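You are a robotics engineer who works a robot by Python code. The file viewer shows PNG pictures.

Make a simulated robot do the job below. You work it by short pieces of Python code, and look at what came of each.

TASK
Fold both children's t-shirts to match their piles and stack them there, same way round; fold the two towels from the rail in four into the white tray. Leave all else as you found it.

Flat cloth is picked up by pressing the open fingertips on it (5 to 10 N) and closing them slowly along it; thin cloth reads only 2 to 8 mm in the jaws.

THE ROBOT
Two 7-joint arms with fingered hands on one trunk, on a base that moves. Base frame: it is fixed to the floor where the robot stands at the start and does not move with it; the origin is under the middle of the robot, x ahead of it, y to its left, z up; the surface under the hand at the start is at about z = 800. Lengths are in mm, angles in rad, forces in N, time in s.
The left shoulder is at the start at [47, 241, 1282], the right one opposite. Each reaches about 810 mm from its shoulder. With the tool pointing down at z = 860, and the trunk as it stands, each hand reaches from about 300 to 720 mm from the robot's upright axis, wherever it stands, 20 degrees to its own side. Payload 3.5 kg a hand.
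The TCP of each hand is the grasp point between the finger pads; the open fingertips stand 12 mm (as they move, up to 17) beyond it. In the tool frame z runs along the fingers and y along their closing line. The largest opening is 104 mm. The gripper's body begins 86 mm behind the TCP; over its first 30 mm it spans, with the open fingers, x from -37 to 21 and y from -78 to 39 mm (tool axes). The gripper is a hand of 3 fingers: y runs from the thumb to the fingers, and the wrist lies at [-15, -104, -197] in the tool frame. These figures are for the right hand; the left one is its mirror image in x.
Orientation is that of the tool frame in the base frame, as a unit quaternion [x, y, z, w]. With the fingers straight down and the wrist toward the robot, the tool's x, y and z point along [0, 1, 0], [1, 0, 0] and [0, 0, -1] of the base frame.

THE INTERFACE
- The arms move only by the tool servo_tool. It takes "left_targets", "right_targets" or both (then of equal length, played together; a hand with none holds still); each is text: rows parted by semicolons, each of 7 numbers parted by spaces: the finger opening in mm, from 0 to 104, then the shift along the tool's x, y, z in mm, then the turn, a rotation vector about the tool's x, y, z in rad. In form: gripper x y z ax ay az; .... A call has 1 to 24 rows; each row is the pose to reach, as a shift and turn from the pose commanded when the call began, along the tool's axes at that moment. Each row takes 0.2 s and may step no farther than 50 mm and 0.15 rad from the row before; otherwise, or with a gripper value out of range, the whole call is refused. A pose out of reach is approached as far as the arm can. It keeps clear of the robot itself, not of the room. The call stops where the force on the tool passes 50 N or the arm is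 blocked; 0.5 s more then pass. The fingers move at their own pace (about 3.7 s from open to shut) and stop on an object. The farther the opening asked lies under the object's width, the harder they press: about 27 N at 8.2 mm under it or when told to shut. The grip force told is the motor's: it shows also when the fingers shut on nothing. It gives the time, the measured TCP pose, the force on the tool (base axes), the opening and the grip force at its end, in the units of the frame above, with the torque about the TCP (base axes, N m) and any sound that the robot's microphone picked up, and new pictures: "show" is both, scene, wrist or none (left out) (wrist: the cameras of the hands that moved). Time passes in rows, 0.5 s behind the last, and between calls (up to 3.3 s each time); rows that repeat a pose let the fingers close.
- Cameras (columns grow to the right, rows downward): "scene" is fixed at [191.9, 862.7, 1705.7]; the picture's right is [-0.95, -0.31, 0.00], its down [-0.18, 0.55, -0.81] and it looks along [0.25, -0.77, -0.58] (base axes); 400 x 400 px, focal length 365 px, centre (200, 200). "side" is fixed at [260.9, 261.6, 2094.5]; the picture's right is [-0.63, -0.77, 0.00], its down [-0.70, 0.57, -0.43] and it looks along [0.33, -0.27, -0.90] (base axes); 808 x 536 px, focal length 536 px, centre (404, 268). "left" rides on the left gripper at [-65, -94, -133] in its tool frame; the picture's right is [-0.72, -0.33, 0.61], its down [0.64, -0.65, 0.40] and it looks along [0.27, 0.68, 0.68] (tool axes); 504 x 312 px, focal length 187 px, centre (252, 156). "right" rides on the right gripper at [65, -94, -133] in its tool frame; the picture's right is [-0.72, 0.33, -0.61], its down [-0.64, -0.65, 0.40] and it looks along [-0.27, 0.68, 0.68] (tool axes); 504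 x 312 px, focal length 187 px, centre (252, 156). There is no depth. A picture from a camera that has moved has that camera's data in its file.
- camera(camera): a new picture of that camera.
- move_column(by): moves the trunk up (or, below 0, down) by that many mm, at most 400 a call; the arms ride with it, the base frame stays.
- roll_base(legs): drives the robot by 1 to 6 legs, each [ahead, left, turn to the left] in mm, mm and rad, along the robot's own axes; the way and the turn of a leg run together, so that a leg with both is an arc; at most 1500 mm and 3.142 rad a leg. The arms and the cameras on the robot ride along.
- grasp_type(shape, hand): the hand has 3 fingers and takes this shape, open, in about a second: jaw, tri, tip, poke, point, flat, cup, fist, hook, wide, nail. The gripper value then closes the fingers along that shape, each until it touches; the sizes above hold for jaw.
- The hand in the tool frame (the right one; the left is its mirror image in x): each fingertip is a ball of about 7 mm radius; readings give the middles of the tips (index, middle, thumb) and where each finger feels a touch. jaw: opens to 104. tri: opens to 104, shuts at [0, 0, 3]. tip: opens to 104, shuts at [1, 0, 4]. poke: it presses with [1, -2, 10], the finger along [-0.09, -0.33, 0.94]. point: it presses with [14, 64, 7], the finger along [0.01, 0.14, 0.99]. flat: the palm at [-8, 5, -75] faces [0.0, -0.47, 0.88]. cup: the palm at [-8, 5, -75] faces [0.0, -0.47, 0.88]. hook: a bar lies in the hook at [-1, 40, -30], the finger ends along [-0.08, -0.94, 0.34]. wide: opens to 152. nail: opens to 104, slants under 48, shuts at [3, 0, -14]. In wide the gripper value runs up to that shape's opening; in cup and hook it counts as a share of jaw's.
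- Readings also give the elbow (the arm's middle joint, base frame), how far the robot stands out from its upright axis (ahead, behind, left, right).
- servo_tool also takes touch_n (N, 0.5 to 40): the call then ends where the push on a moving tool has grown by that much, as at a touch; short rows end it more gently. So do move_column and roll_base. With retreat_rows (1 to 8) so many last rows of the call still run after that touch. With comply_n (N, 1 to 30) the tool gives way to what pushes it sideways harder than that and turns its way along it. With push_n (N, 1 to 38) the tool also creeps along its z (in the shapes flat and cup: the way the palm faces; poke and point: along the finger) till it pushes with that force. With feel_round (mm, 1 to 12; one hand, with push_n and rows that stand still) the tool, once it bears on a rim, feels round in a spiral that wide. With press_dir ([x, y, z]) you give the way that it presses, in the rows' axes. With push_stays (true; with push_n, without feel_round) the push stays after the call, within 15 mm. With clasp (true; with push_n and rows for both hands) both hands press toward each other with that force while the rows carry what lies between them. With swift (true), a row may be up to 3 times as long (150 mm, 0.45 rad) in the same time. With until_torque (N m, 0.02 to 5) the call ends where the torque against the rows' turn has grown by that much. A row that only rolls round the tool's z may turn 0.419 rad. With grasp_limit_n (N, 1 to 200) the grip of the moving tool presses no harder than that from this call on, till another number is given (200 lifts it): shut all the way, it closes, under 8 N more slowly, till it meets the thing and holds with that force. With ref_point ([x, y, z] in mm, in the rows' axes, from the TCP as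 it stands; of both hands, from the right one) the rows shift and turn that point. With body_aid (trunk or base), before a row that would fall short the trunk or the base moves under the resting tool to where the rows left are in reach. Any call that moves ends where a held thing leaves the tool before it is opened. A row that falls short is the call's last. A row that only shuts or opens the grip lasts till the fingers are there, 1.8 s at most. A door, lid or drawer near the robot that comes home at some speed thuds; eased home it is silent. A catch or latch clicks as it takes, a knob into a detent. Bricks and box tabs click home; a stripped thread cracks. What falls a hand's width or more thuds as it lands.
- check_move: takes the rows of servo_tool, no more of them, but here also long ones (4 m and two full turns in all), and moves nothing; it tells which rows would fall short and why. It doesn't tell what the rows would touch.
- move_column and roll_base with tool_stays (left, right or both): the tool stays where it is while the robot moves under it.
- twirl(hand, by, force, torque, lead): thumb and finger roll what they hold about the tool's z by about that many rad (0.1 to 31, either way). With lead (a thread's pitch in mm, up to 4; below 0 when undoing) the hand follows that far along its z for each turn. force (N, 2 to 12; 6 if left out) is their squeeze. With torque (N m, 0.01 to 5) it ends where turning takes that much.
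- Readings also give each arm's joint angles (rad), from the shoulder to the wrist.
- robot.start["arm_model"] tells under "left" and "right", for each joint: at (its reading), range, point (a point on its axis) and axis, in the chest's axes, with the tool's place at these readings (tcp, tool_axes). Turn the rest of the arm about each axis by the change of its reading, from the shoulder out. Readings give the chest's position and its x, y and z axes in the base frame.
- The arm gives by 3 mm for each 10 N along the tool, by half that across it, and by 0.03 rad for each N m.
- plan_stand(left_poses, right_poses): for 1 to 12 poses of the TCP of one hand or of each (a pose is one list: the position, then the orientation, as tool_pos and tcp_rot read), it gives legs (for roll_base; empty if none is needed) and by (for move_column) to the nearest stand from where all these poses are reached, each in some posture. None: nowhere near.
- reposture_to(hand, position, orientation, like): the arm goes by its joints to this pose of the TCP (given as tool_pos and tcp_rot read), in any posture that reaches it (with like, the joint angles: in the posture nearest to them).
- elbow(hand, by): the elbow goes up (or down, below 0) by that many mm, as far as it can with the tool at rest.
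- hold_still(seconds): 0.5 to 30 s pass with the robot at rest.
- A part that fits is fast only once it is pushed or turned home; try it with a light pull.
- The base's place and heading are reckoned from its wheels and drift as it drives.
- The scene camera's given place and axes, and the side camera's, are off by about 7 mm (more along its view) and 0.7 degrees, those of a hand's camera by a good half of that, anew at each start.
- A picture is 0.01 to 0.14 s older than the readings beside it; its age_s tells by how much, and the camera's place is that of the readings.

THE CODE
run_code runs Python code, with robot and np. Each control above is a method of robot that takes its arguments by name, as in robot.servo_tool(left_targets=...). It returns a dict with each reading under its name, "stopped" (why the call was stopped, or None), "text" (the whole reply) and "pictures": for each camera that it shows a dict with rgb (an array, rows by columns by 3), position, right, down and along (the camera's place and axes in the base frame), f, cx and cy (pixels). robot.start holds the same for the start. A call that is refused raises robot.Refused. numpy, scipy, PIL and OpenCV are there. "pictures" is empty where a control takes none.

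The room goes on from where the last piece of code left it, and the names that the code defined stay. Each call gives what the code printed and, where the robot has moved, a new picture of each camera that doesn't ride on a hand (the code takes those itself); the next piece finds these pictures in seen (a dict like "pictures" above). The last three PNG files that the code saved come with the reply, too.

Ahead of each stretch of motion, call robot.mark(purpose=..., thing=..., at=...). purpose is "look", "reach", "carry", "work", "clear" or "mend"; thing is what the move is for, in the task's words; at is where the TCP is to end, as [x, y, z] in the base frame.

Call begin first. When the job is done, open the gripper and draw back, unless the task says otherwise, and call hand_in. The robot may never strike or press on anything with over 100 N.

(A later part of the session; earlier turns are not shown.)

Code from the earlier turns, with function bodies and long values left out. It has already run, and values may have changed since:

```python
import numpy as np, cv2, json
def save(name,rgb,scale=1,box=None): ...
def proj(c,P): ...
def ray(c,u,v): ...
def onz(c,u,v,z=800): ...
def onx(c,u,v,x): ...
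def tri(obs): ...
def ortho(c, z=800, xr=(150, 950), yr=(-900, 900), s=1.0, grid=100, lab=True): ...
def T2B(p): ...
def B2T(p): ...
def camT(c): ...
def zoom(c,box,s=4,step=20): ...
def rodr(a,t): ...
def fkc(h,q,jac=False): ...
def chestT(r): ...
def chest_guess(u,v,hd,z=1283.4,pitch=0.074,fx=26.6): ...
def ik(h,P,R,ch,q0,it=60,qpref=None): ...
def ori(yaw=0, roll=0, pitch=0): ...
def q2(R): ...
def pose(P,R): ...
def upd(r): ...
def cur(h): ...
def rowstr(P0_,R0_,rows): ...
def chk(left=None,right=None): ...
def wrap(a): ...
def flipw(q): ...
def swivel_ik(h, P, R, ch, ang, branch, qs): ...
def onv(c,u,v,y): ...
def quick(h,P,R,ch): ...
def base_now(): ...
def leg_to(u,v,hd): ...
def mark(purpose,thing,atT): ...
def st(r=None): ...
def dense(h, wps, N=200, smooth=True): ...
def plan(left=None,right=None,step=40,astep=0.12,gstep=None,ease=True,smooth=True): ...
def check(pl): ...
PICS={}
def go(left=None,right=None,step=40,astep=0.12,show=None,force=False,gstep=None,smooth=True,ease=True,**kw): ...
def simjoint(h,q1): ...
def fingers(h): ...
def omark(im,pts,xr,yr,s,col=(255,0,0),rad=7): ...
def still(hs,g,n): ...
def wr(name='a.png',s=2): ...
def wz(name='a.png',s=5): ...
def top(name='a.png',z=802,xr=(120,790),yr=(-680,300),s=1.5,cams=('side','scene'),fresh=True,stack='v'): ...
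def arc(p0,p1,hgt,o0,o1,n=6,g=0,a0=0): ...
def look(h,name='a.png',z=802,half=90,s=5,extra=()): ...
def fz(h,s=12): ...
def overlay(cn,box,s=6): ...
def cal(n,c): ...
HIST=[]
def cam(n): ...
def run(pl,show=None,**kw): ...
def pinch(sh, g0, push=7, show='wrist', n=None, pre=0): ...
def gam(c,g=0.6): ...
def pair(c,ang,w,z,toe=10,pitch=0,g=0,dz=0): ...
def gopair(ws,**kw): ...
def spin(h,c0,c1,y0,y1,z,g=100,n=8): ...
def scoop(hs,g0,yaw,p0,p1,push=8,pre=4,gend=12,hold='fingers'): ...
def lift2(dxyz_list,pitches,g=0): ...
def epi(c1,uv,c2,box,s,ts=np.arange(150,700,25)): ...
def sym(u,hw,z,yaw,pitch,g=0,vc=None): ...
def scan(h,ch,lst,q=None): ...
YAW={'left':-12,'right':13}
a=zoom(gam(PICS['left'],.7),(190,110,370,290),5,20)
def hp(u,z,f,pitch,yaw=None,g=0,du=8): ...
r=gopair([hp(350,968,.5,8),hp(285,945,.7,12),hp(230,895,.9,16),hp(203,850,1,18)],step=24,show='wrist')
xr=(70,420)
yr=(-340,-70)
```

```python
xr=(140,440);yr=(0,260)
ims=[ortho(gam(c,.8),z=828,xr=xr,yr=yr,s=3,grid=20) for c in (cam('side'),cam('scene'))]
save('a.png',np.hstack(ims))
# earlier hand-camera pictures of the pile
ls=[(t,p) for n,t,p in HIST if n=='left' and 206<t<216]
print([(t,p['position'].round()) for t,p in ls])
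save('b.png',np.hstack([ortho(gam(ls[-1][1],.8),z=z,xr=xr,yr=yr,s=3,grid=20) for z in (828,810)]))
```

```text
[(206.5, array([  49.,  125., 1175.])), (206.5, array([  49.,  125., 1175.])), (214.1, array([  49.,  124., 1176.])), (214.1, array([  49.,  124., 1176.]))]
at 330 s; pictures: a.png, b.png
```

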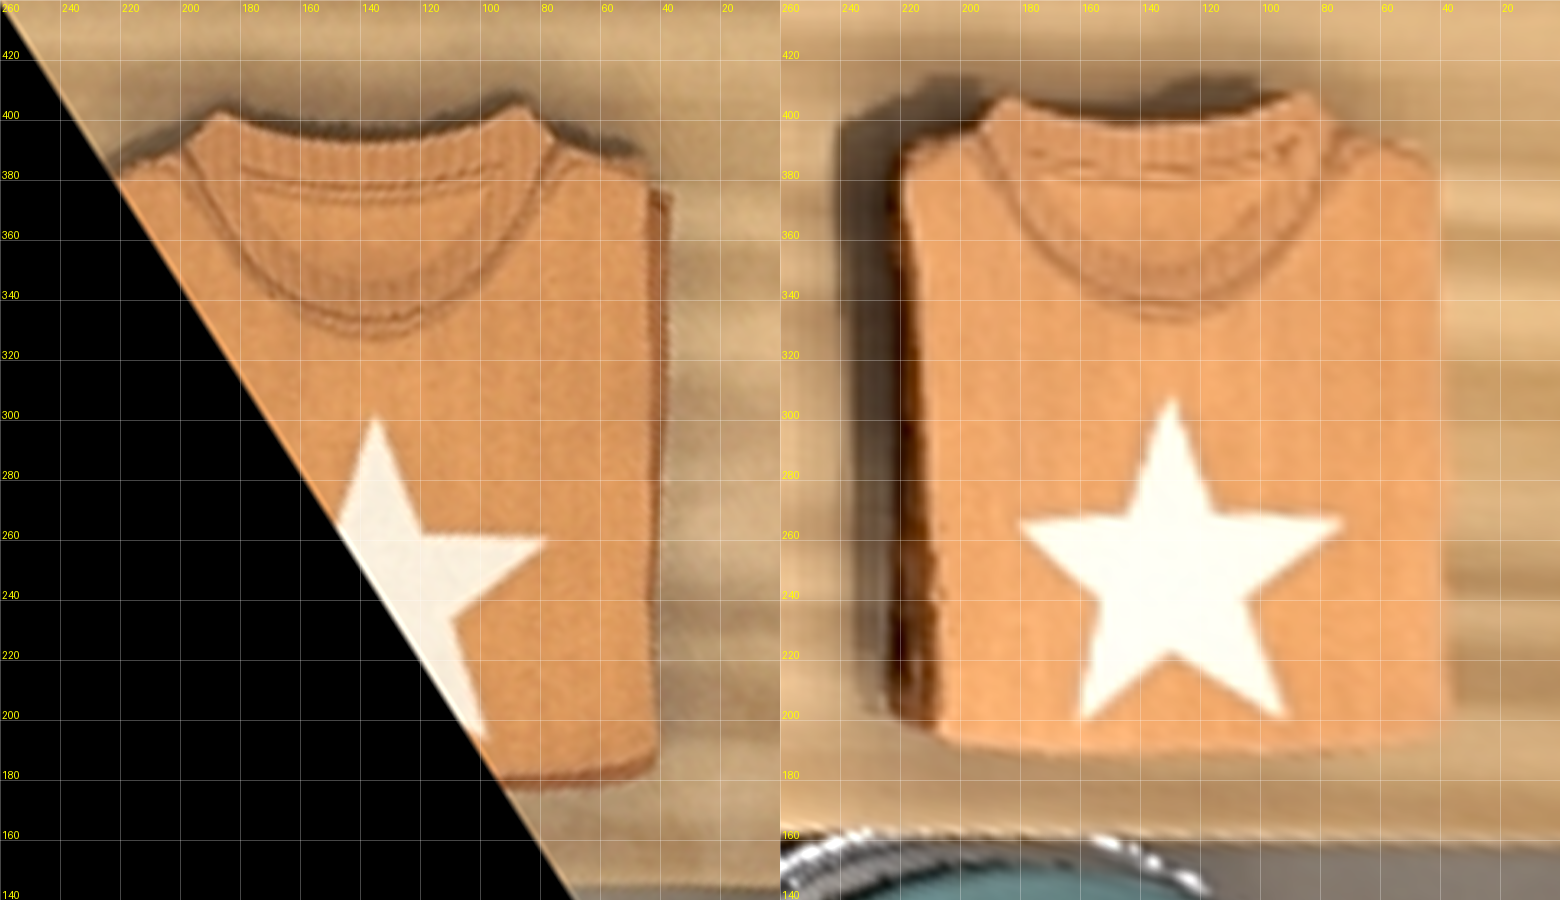

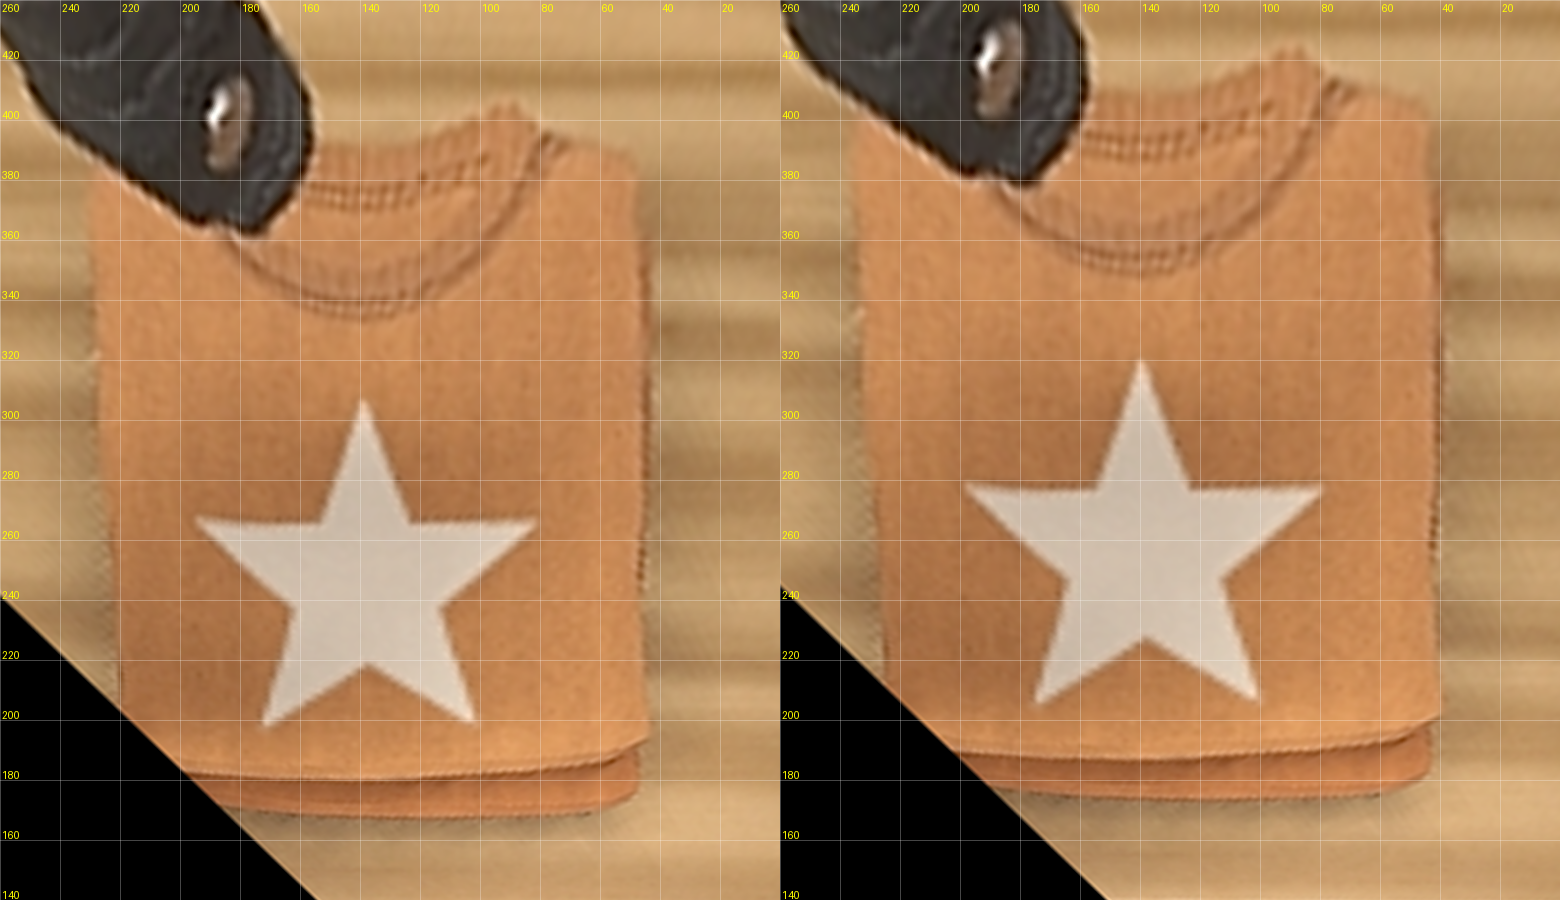

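```python
r=gopair([hp(208,841,1,32)],step=14,astep=0.1)
mark('clear','orange t-shirt',[160,-136,875])
r=gopair([hp(205,842,1,34,g=10),hp(190,845,1,34,g=16),hp(168,850,1,32,g=18),hp(160,880,1,26,g=20)],step=14,gstep=5.5,show='wrist')
st(r); save('a.png',np.vstack([gam(PICS['left'],.7)['rgb'],gam(PICS['right'],.7)['rgb']]),2.2)
xr=(70,420);yr=(-340,-70)
save('b.png',np.hstack([ortho(gam(c,.7),z=820,xr=xr,yr=yr,s=2.4,grid=50) for c in (cam('side'),PICS['left'],PICS['right'])]))
```

```text
stopped: None | t 333.9 | []
  left [ 159.8 -136.3  880. ] z [ 0.43 -0.07 -0.9 ] y [ 0.89 -0.16  0.44] open 20.2 gf 0.0 F [ 0.6 -0.6  1.2] q [ 0.78  0.59 -1.3   2.39 -0.28 -1.55  1.21] elb [-38. 181. 946.]
  right [ 155.  -279.5  879.7] z [ 0.42  0.1  -0.9 ] y [0.88 0.2  0.43] open 17.7 gf 0.1 F [-0.4  0.2  0. ] q [ 0.87  0.67 -1.39  2.43 -0.24 -1.5   1.29] elb [ -29. -611.  970.]
at 334 s; pictures: scene, side, a.png, b.png
```

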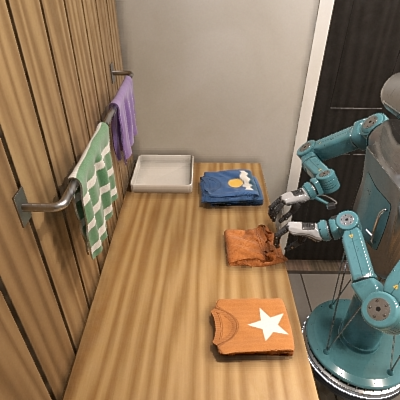

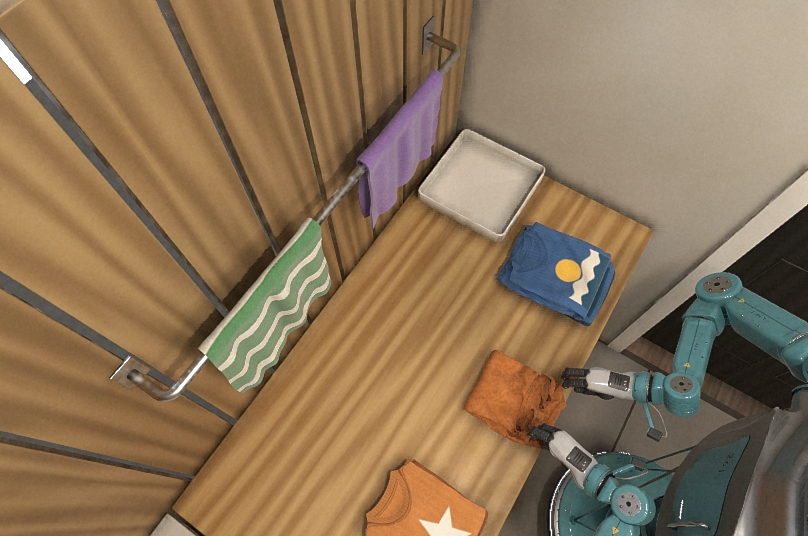

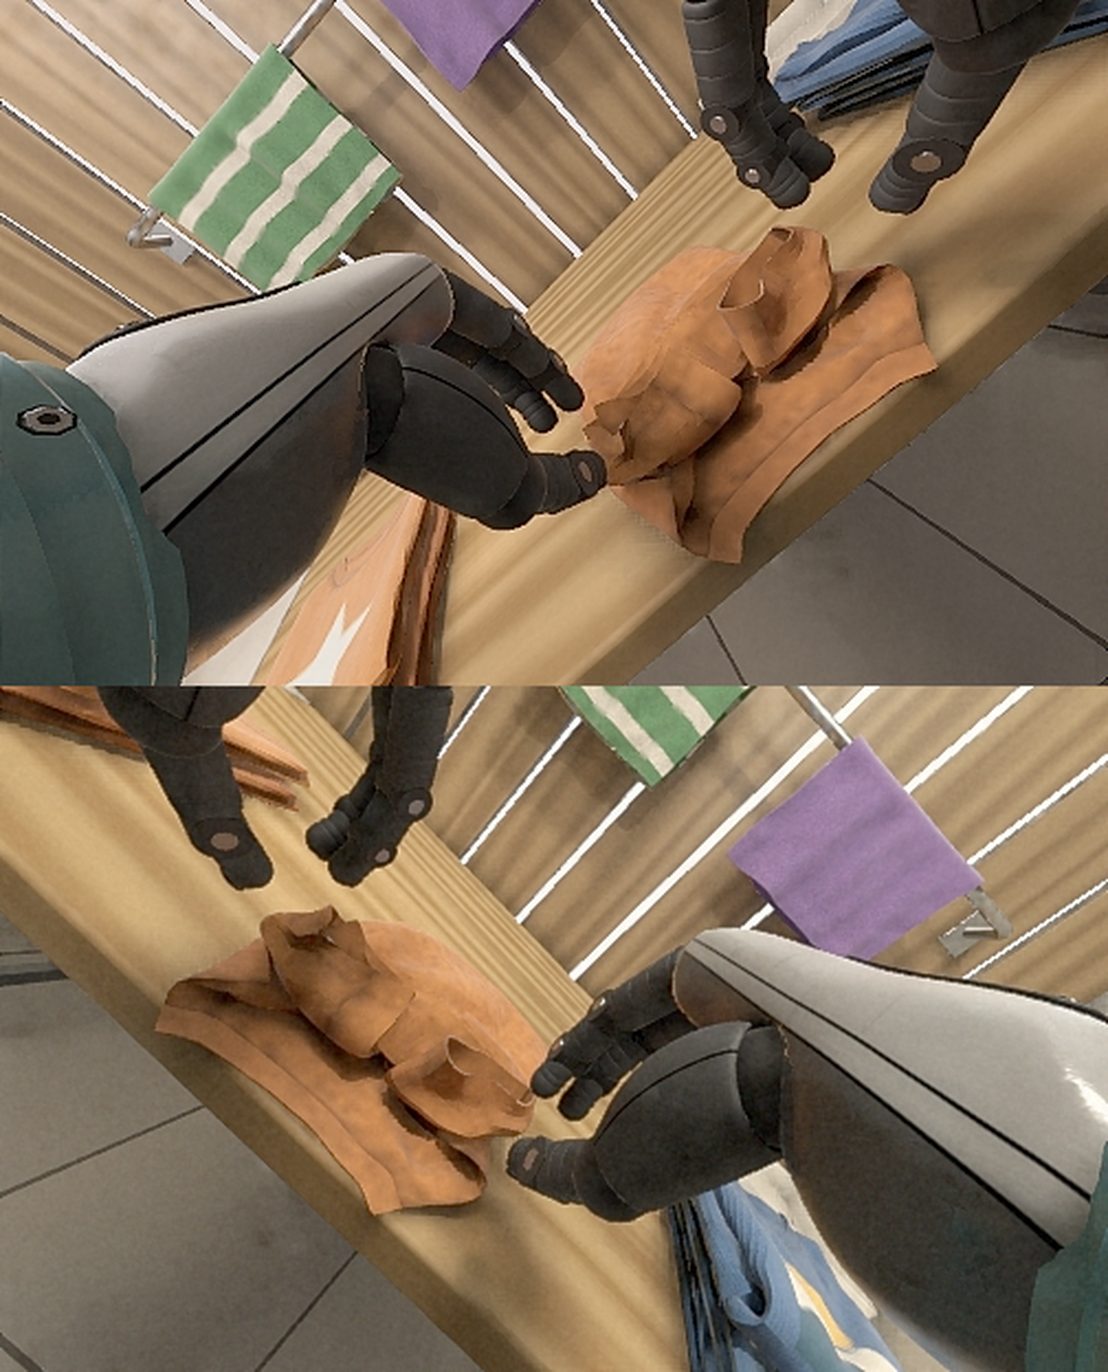

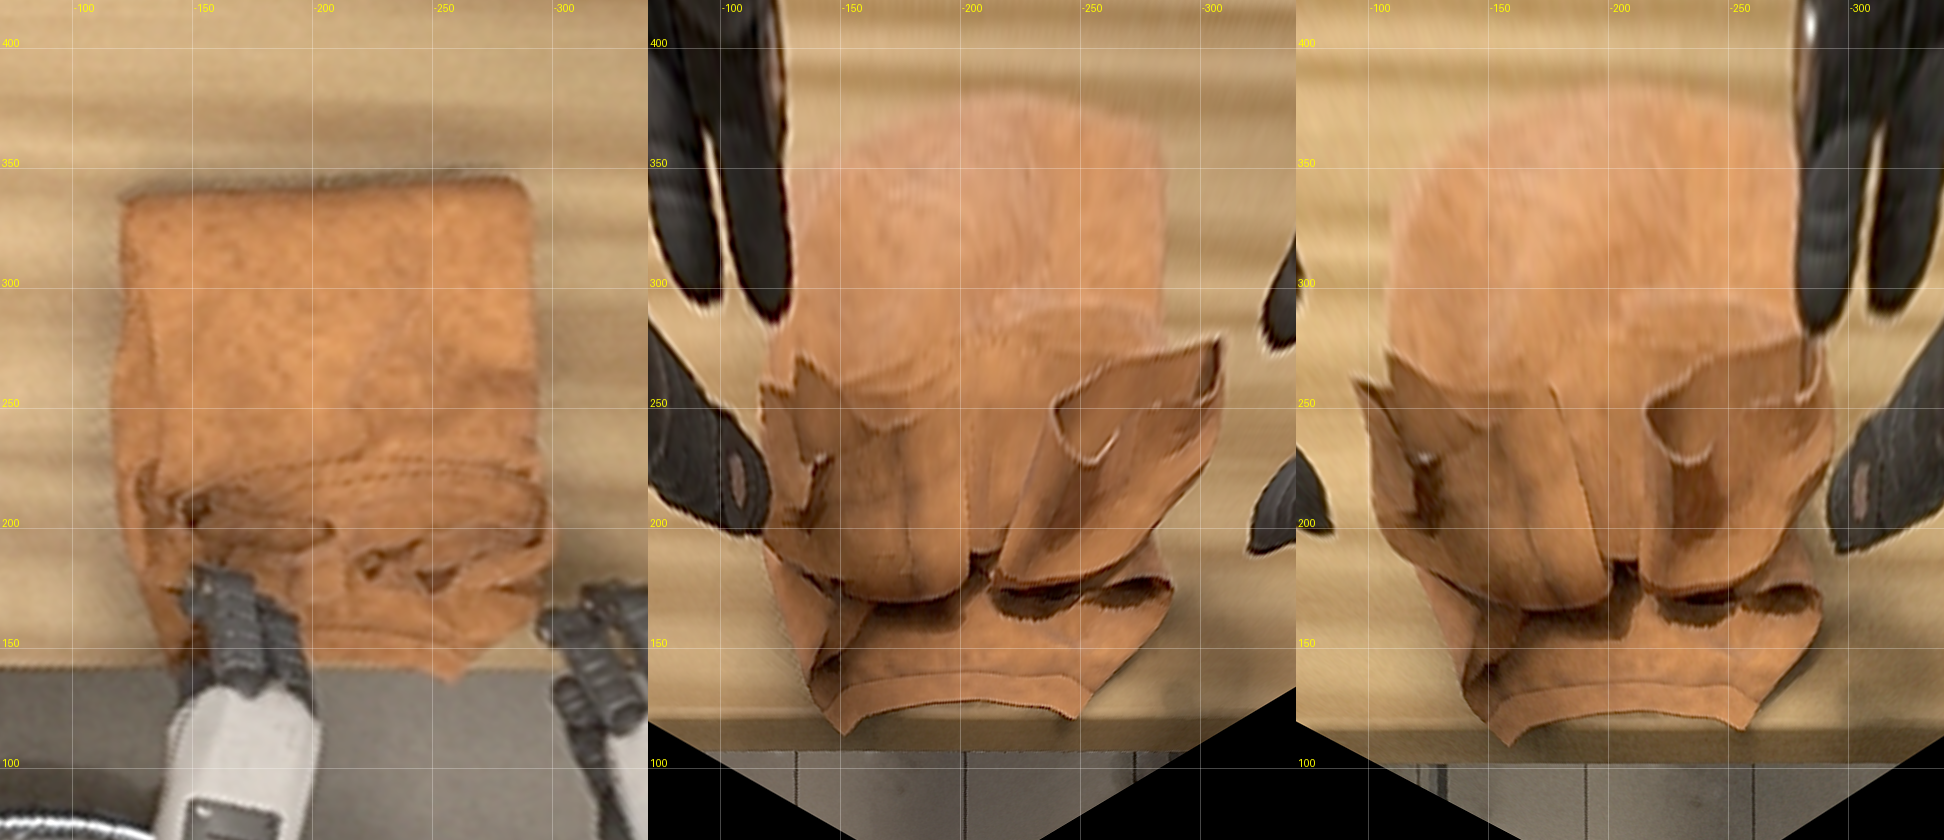

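```python
L,R_=PICS['left'],PICS['right']
save('a.png',np.hstack([zoom(gam(L,.65),(250,90,440,270),5,10),zoom(gam(R_,.65),(60,85,250,265),5,10)]))
save('b.png',np.hstack([zoom(gam(cam('side'),.7),(460,340,580,460),8,10),zoom(gam(cam('scene'),.7),(215,205,295,285),12,10)]))
```

```text
at 334 s; pictures: a.png, b.png
```

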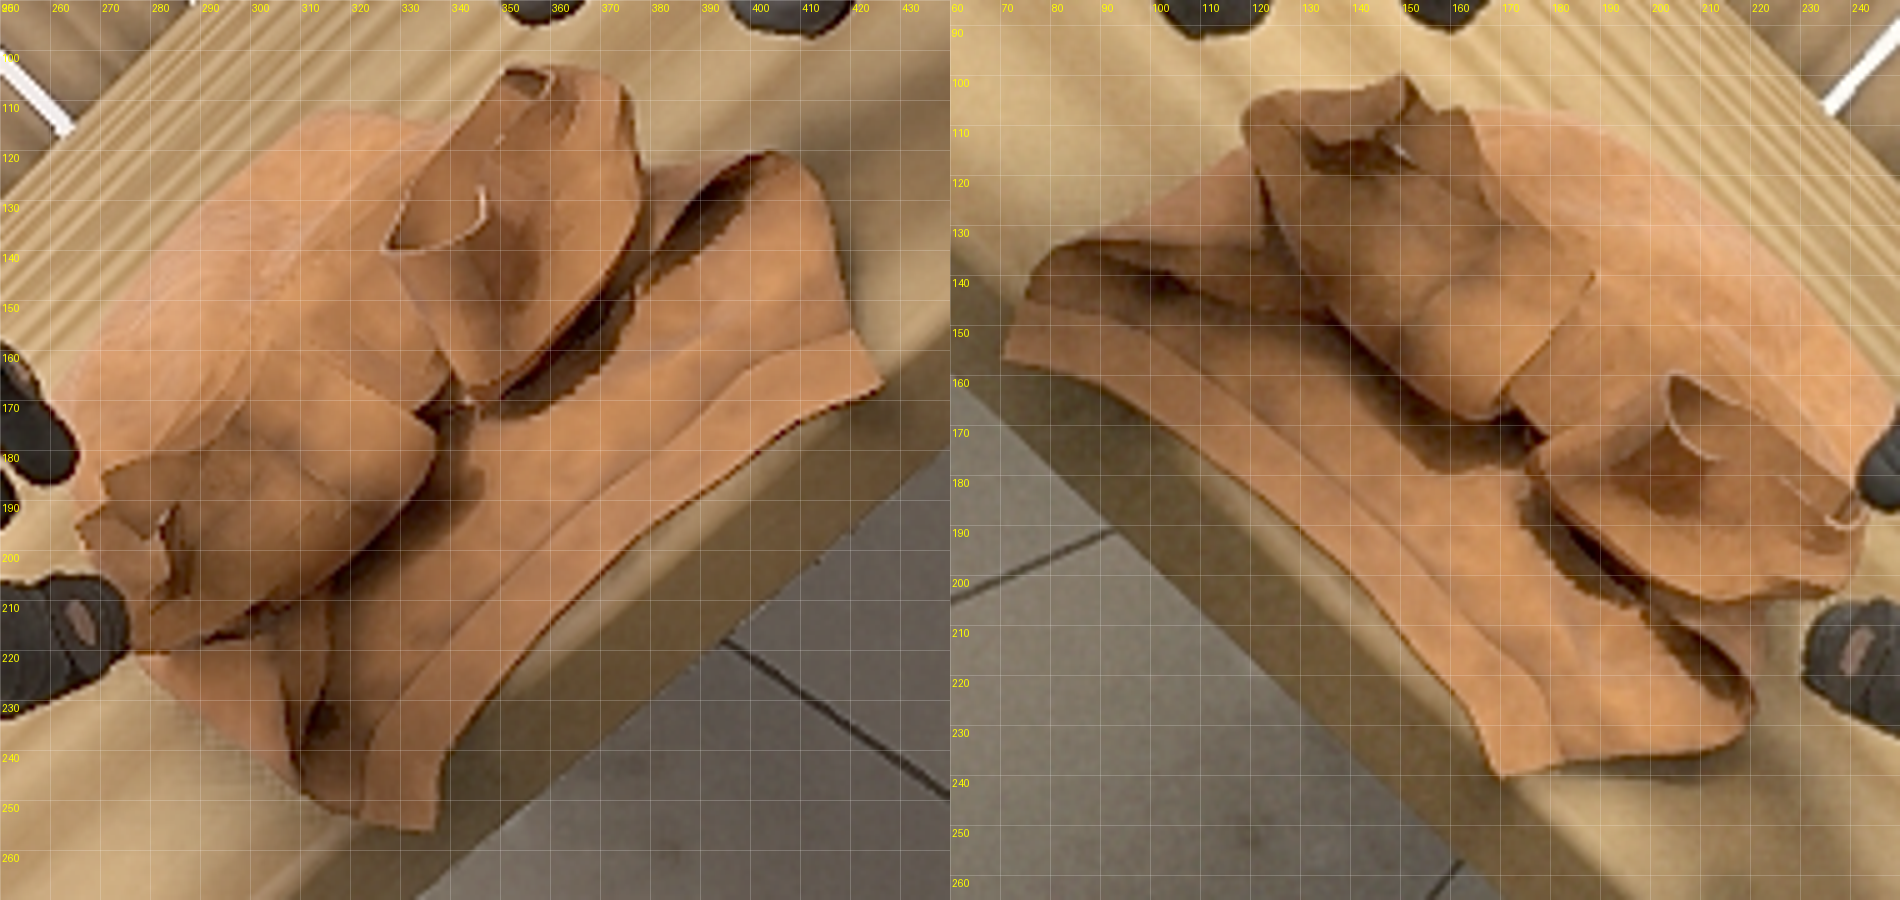

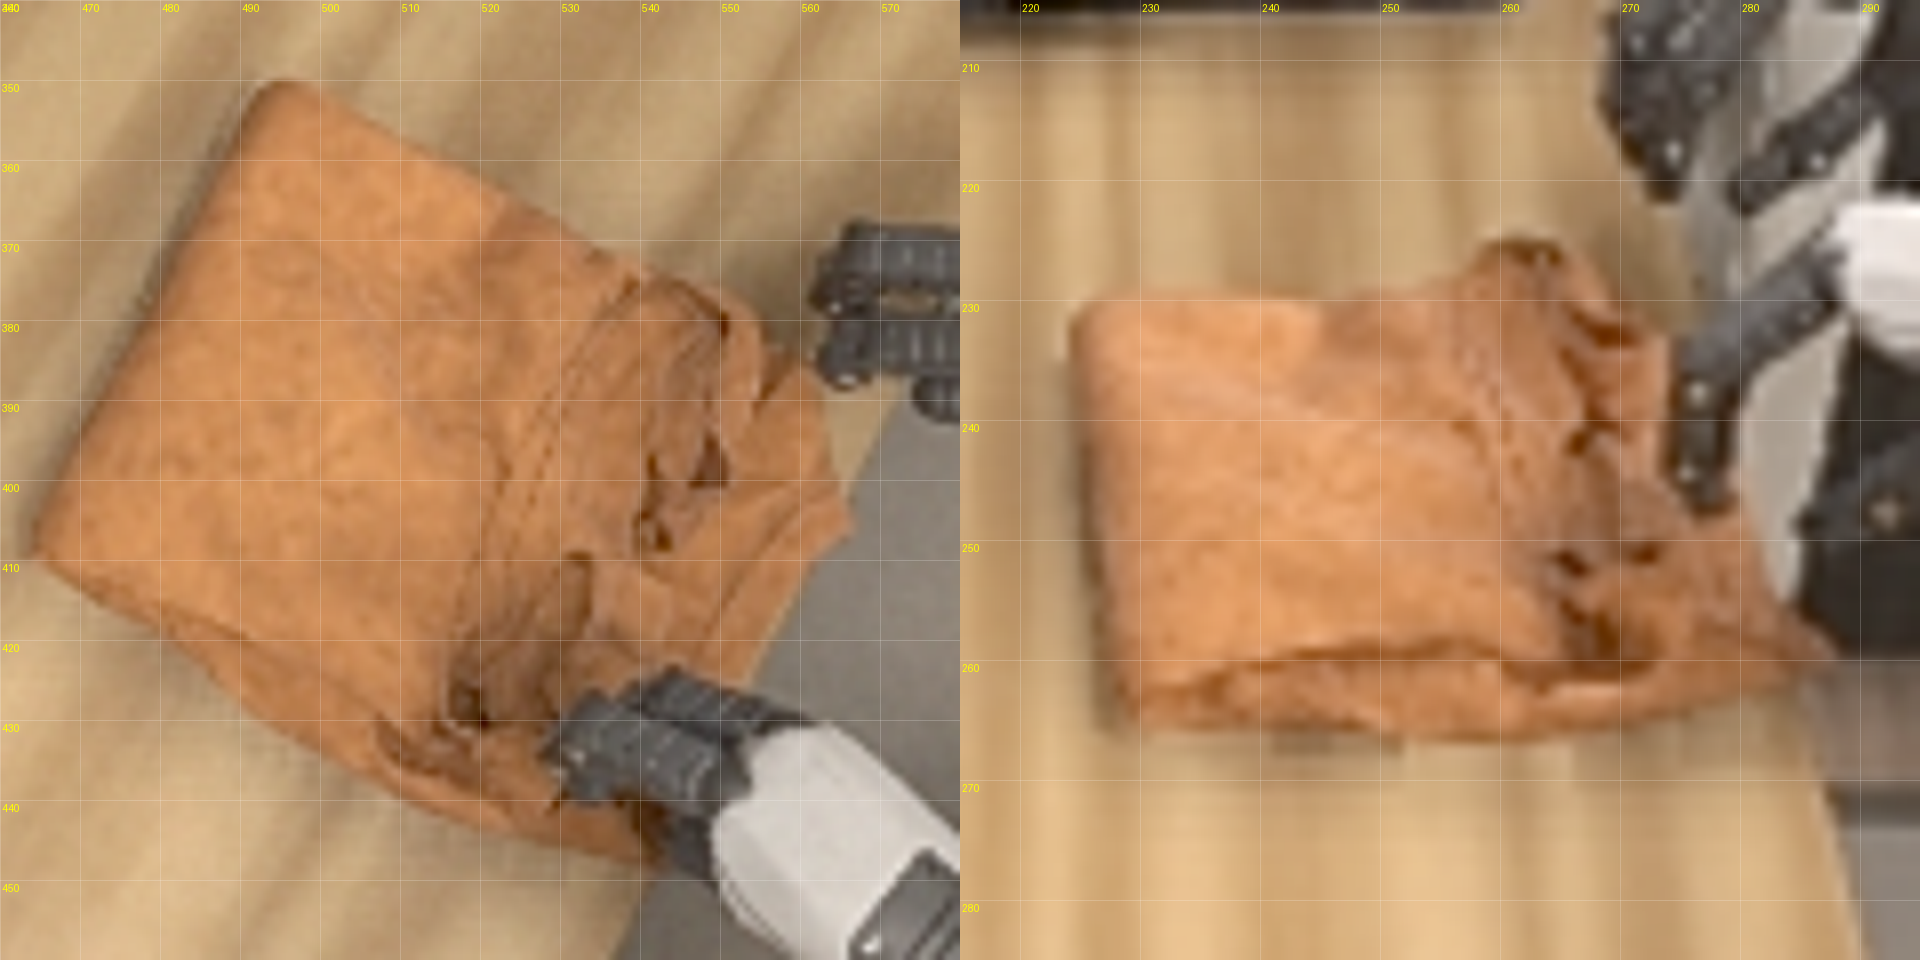

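```python
SD=PICS['side']
for nm,a,b in [('R flap tip',(326.5,140),(205,159.5)),('R corner',(351,104),(243,186)),('L corner',(265,195),(150,100)),('L2',(270.5,184.5),(163,107)),('L flap tip',(304,158),(189,139)),('gap',(340,168),(176,172)),('neck R',(426.5,166.5),(170,240)),('neck L',(336.5,256),(70,157)),('sh R',(405,121),(221,229)),('sh L',(310,248),(80,135)),('R tail fold',(345,170),(177,180)),('L tail fold',(337,178),(168,168))]:
    print(nm,tri([(L,*a),(R_,*b)]))
print(tri([(L,300,146),(SD,523,400)]))
```

```text
R flap tip (array([ 190.7, -222.7,  854.4]), array([0.8, 0.8]))
R corner (array([ 218. , -278. ,  851.1]), array([0.6, 0.6]))
L corner (array([ 195.8, -131.9,  855. ]), array([0.8, 0.8]))
L2 (array([ 203.5, -144. ,  856.1]), array([0.5, 0.5]))
L flap tip (array([ 195.9, -192.8,  855. ]), array([0.5, 0.5]))
gap (array([ 176.3, -211.1,  826.8]), array([1.4, 1.4]))
neck R (array([ 134.5, -258. ,  800.1]), array([1.5, 1.5]))
neck L (array([ 121.5, -149.5,  806.1]), array([1.9, 1.9]))
sh R (array([ 178.2, -292.5,  813.3]), array([1.4, 1.4]))
sh L (array([ 135.9, -135.6,  815.4]), array([2.3, 2.3]))
R tail fold (array([ 187.2, -216.1,  811.5]), array([1.5, 1.5]))
L tail fold (array([ 175.6, -201.7,  822.1]), array([0.2, 0.2]))
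(array([ 231.1, -204.2,  852.8]), array([1.5, 1.5]))
at 334 s; pictures: none, as the robot has not moved
```

```python
mark('work','orange t-shirt',[140,-150,832])
def sp(u,z,pitch,g=2,vl=-152,vr=-262,du=6):
    return (g,[u-du/2,vl,z],ori(-14,0,pitch)),(g,[u+du/2,vr,z],ori(14,0,pitch))
r=gopair([sp(205,885,14,g=10),sp(240,872,6),sp(238,853,4)],step=22,gstep=5.5)
st(r)
r=gopair([sp(205,848,4),sp(172,839,6),sp(142,831,10),sp(128,862,14)],step=14,show='wrist')
st(r); save('a.png',np.vstack([gam(PICS['left'],.7)['rgb'],gam(PICS['right'],.7)['rgb']]),2.2)
xr=(70,420);yr=(-340,-70)
save('b.png',np.hstack([ortho(gam(c,.7),z=820,xr=xr,yr=yr,s=2.4,grid=50) for c in (cam('side'),PICS['left'],PICS['right'])]))
```

```text
stopped: None | t 335.8 | []
  left [ 235.  -152.6  852.7] z [ 0.07 -0.02 -1.  ] y [ 0.97 -0.24  0.07] open 0.0 gf 8.6 F [ 0.  -0.3  0.3] q [ 1.    0.45 -1.12  1.96  0.37 -1.46  0.97] elb [ 21. 142. 978.]
  right [ 242.3 -261.9  853.2] z [ 0.07  0.01 -1.  ] y [0.97 0.24 0.07] open 0.0 gf 27.2 F [-0.4  0.2  0. ] q [ 1.11  0.49 -1.24  1.94  0.43 -1.4   1.05] elb [  34. -564. 1004.]
stopped: None | t 339.0 | []
  left [ 125.4 -151.2  862.8] z [ 0.23 -0.06 -0.97] y [ 0.94 -0.23  0.24] open 0.0 gf 12.3 F [ 0.1 -0.4  0.2] q [ 0.81  0.54 -1.29  2.41 -0.03 -1.66  1.16] elb [-25. 166. 947.]
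  right [ 130.  -262.2  862.6] z [ 0.23  0.06 -0.97] y [0.94 0.23 0.24] open 0.0 gf 3.0 F [-0.3 -0.  -0.1] q [ 0.92  0.58 -1.38  2.41  0.02 -1.64  1.25] elb [  -8. -586.  968.]
at 340 s; pictures: scene, side, a.png, b.png
```

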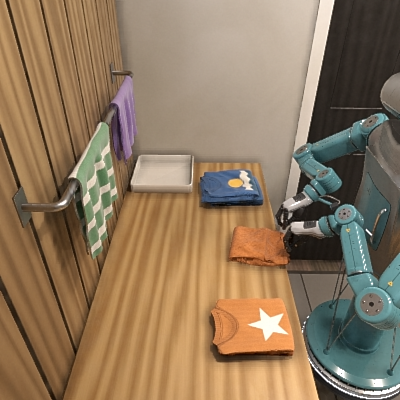

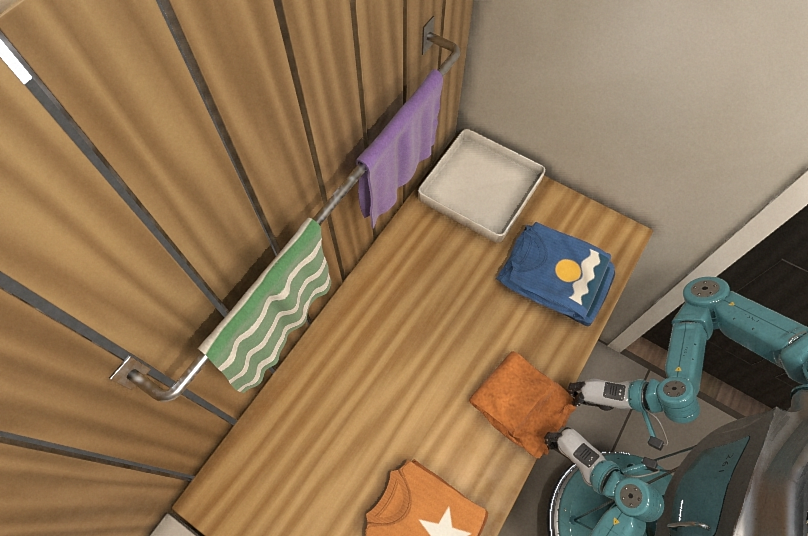

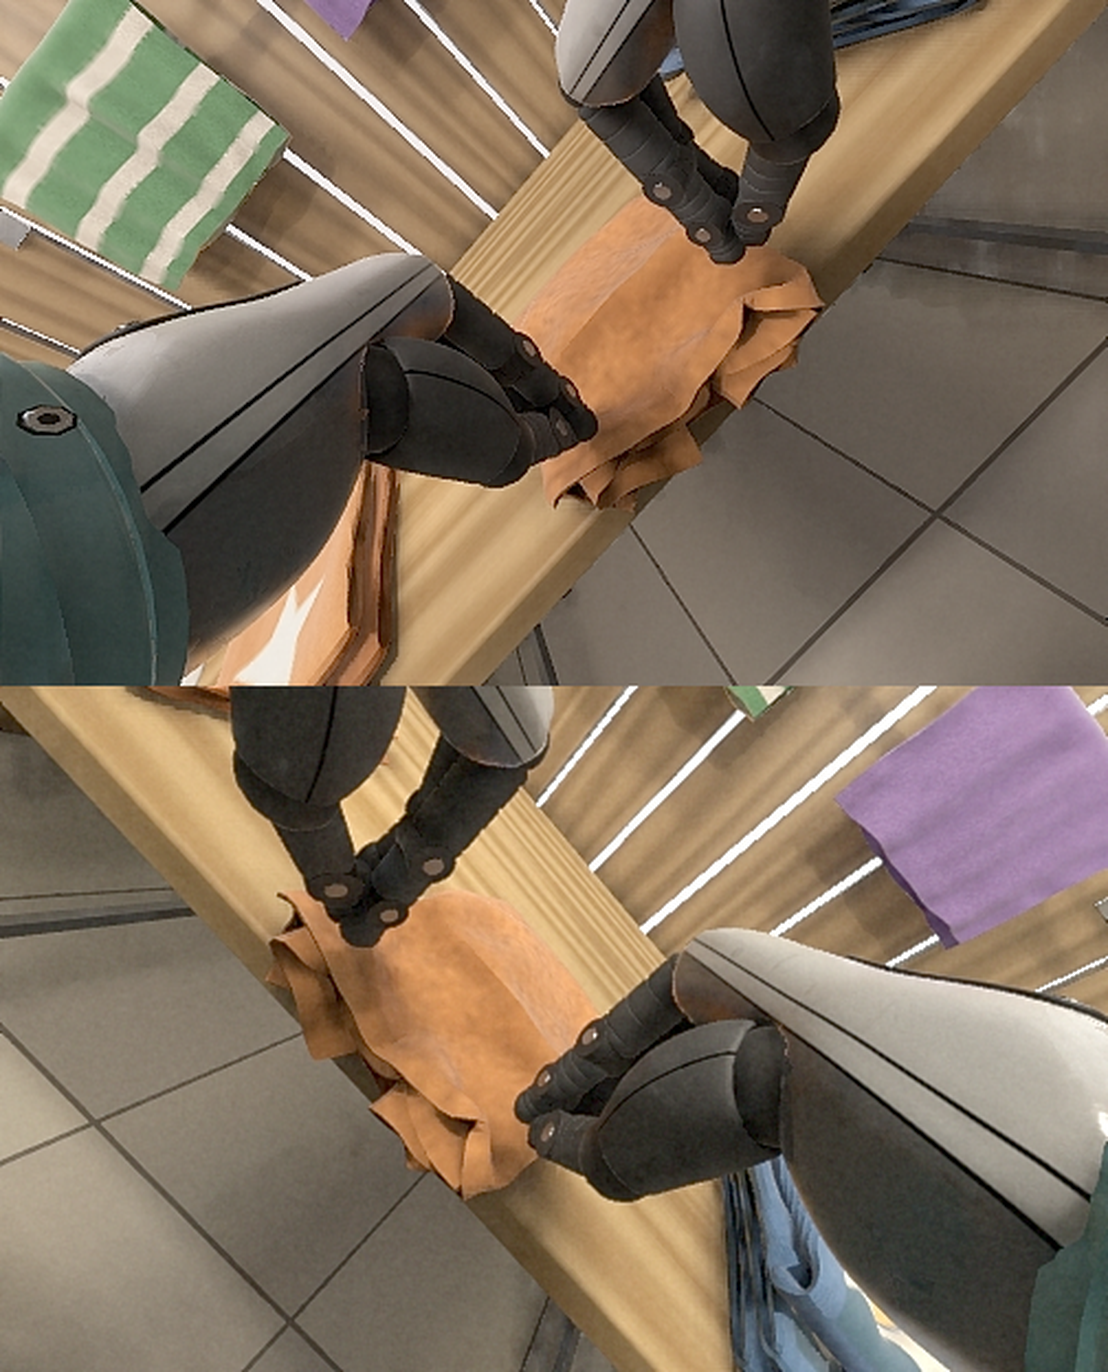

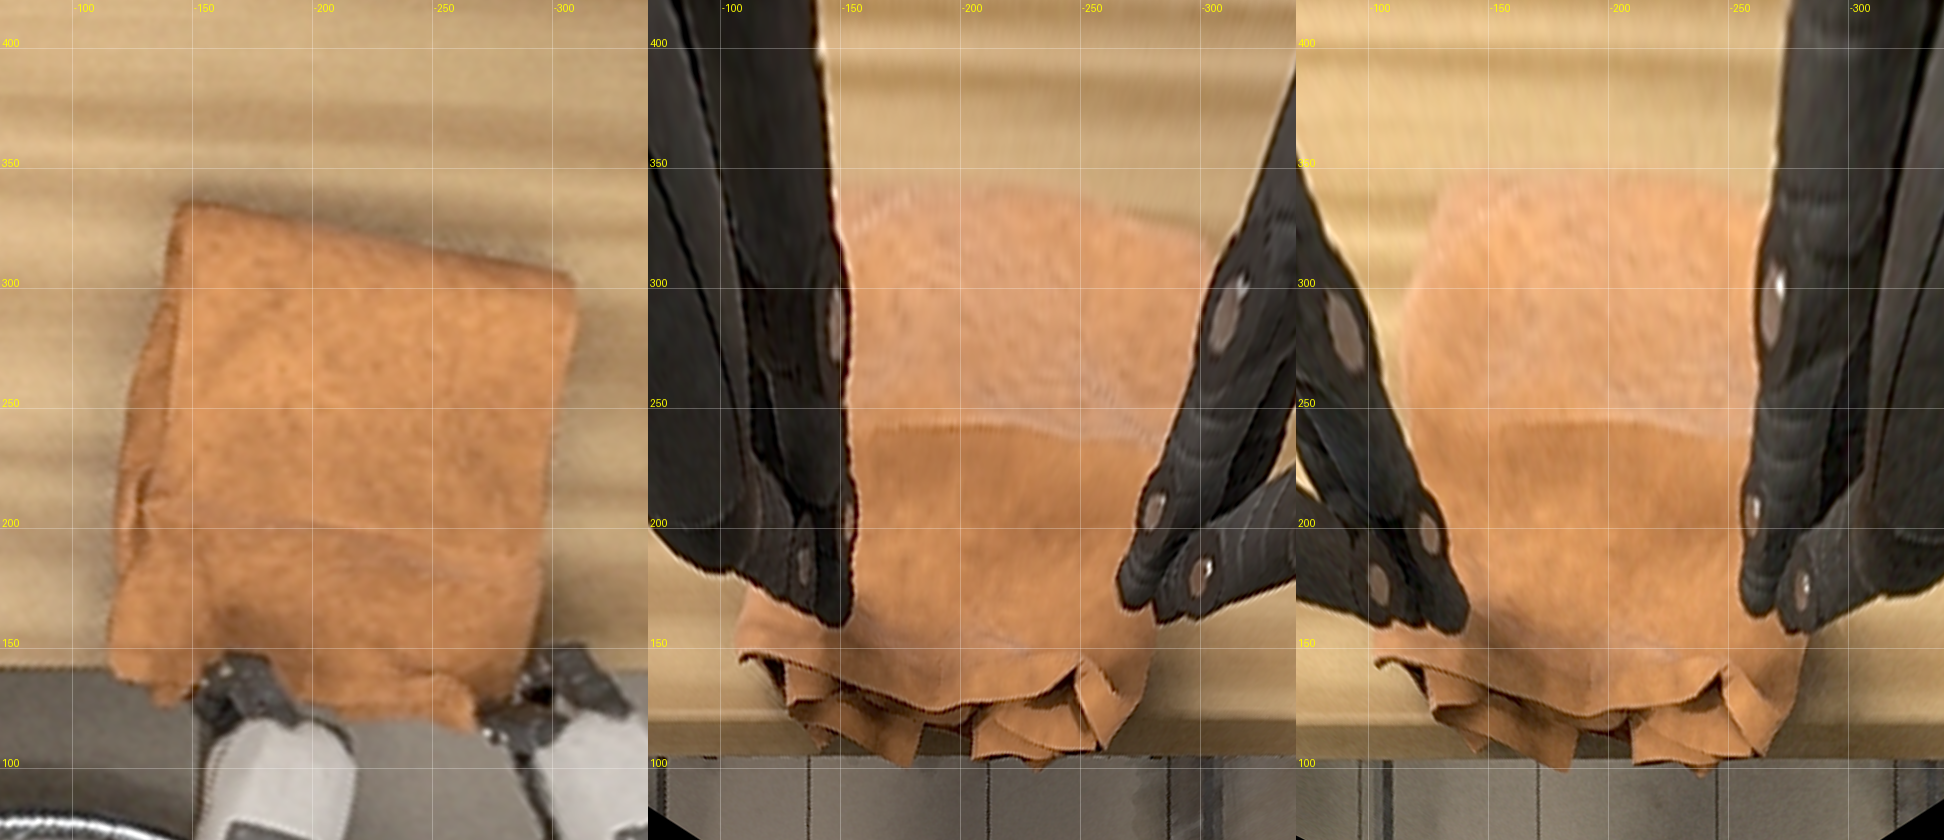

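```python
mark('work','orange t-shirt',[232,-164,822])
r=go(left=[(22,[190,-158,895],ori(-18,0,8)),(44,[255,-165,872],ori(-20,0,0)),(50,[255,-165,836],ori(-20,0,0))],
     right=[(22,[185,-268,895],ori(10,0,8)),(44,[240,-272,872],ori(6,0,0)),(50,[240,-272,836],ori(6,0,0))],step=26,gstep=5.5)
st(r)
pl={}
for h,dP,y0 in(('left',[-24,1,0],-20),('right',[-6,0,0],6)):
    P,R=cur(h); pl[h]=[(50,P,R)]*6+[(50,P+np.array(dP)*f,ori(y0+9*f)) for f in (.15,.4,.65,.88,1)]
r=run(pl,show='wrist',push_n=3.5); st(r)
save('a.png',np.vstack([gam(PICS['left'],.7)['rgb'],gam(PICS['right'],.7)['rgb']]),2.2)
xr=(70,420);yr=(-340,-70)
save('b.png',np.hstack([ortho(gam(c,.7),z=815,xr=xr,yr=yr,s=2.4,grid=50) for c in (cam('side'),cam('scene'))]))
```

```text
stopped: None | t 342.3 | []
  left [ 254.2 -165.9  835.5] z [ 0. -0. -1.] y [ 0.94 -0.35  0.01] open 46.9 gf 0.1 F [ 0.1 -0.1  1.1] q [ 1.03  0.39 -1.11  1.79  0.49 -1.35  0.81] elb [ 31. 128. 981.]
  right [ 240.9 -271.2  836.2] z [ 0.  0. -1.] y [0.99 0.11 0.  ] open 48.0 gf 0.1 F [-0.2  0.3 -0.3] q [ 1.06  0.45 -1.19  1.89  0.42 -1.49  1.11] elb [  31. -554.  990.]
stopped: None | t 345.1 | []
  left [ 231.1 -165.1  829.4] z [ 0.  0. -1.] y [ 0.98 -0.19  0.  ] open 49.9 gf 0.1 F [ 0.8 -0.2  1.7] q [ 0.97  0.37 -1.12  1.87  0.36 -1.5   0.99] elb [ 22. 120. 967.]
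  right [ 234.5 -271.8  821.5] z [ 0.  0. -1.] y [0.97 0.26 0.  ] open 48.5 gf 0.1 F [-0.3 -0.1  1.1] q [ 1.04  0.5  -1.21  1.9   0.46 -1.36  0.99] elb [  23. -567.  989.]
at 345 s; pictures: scene, side, a.png, b.png
```

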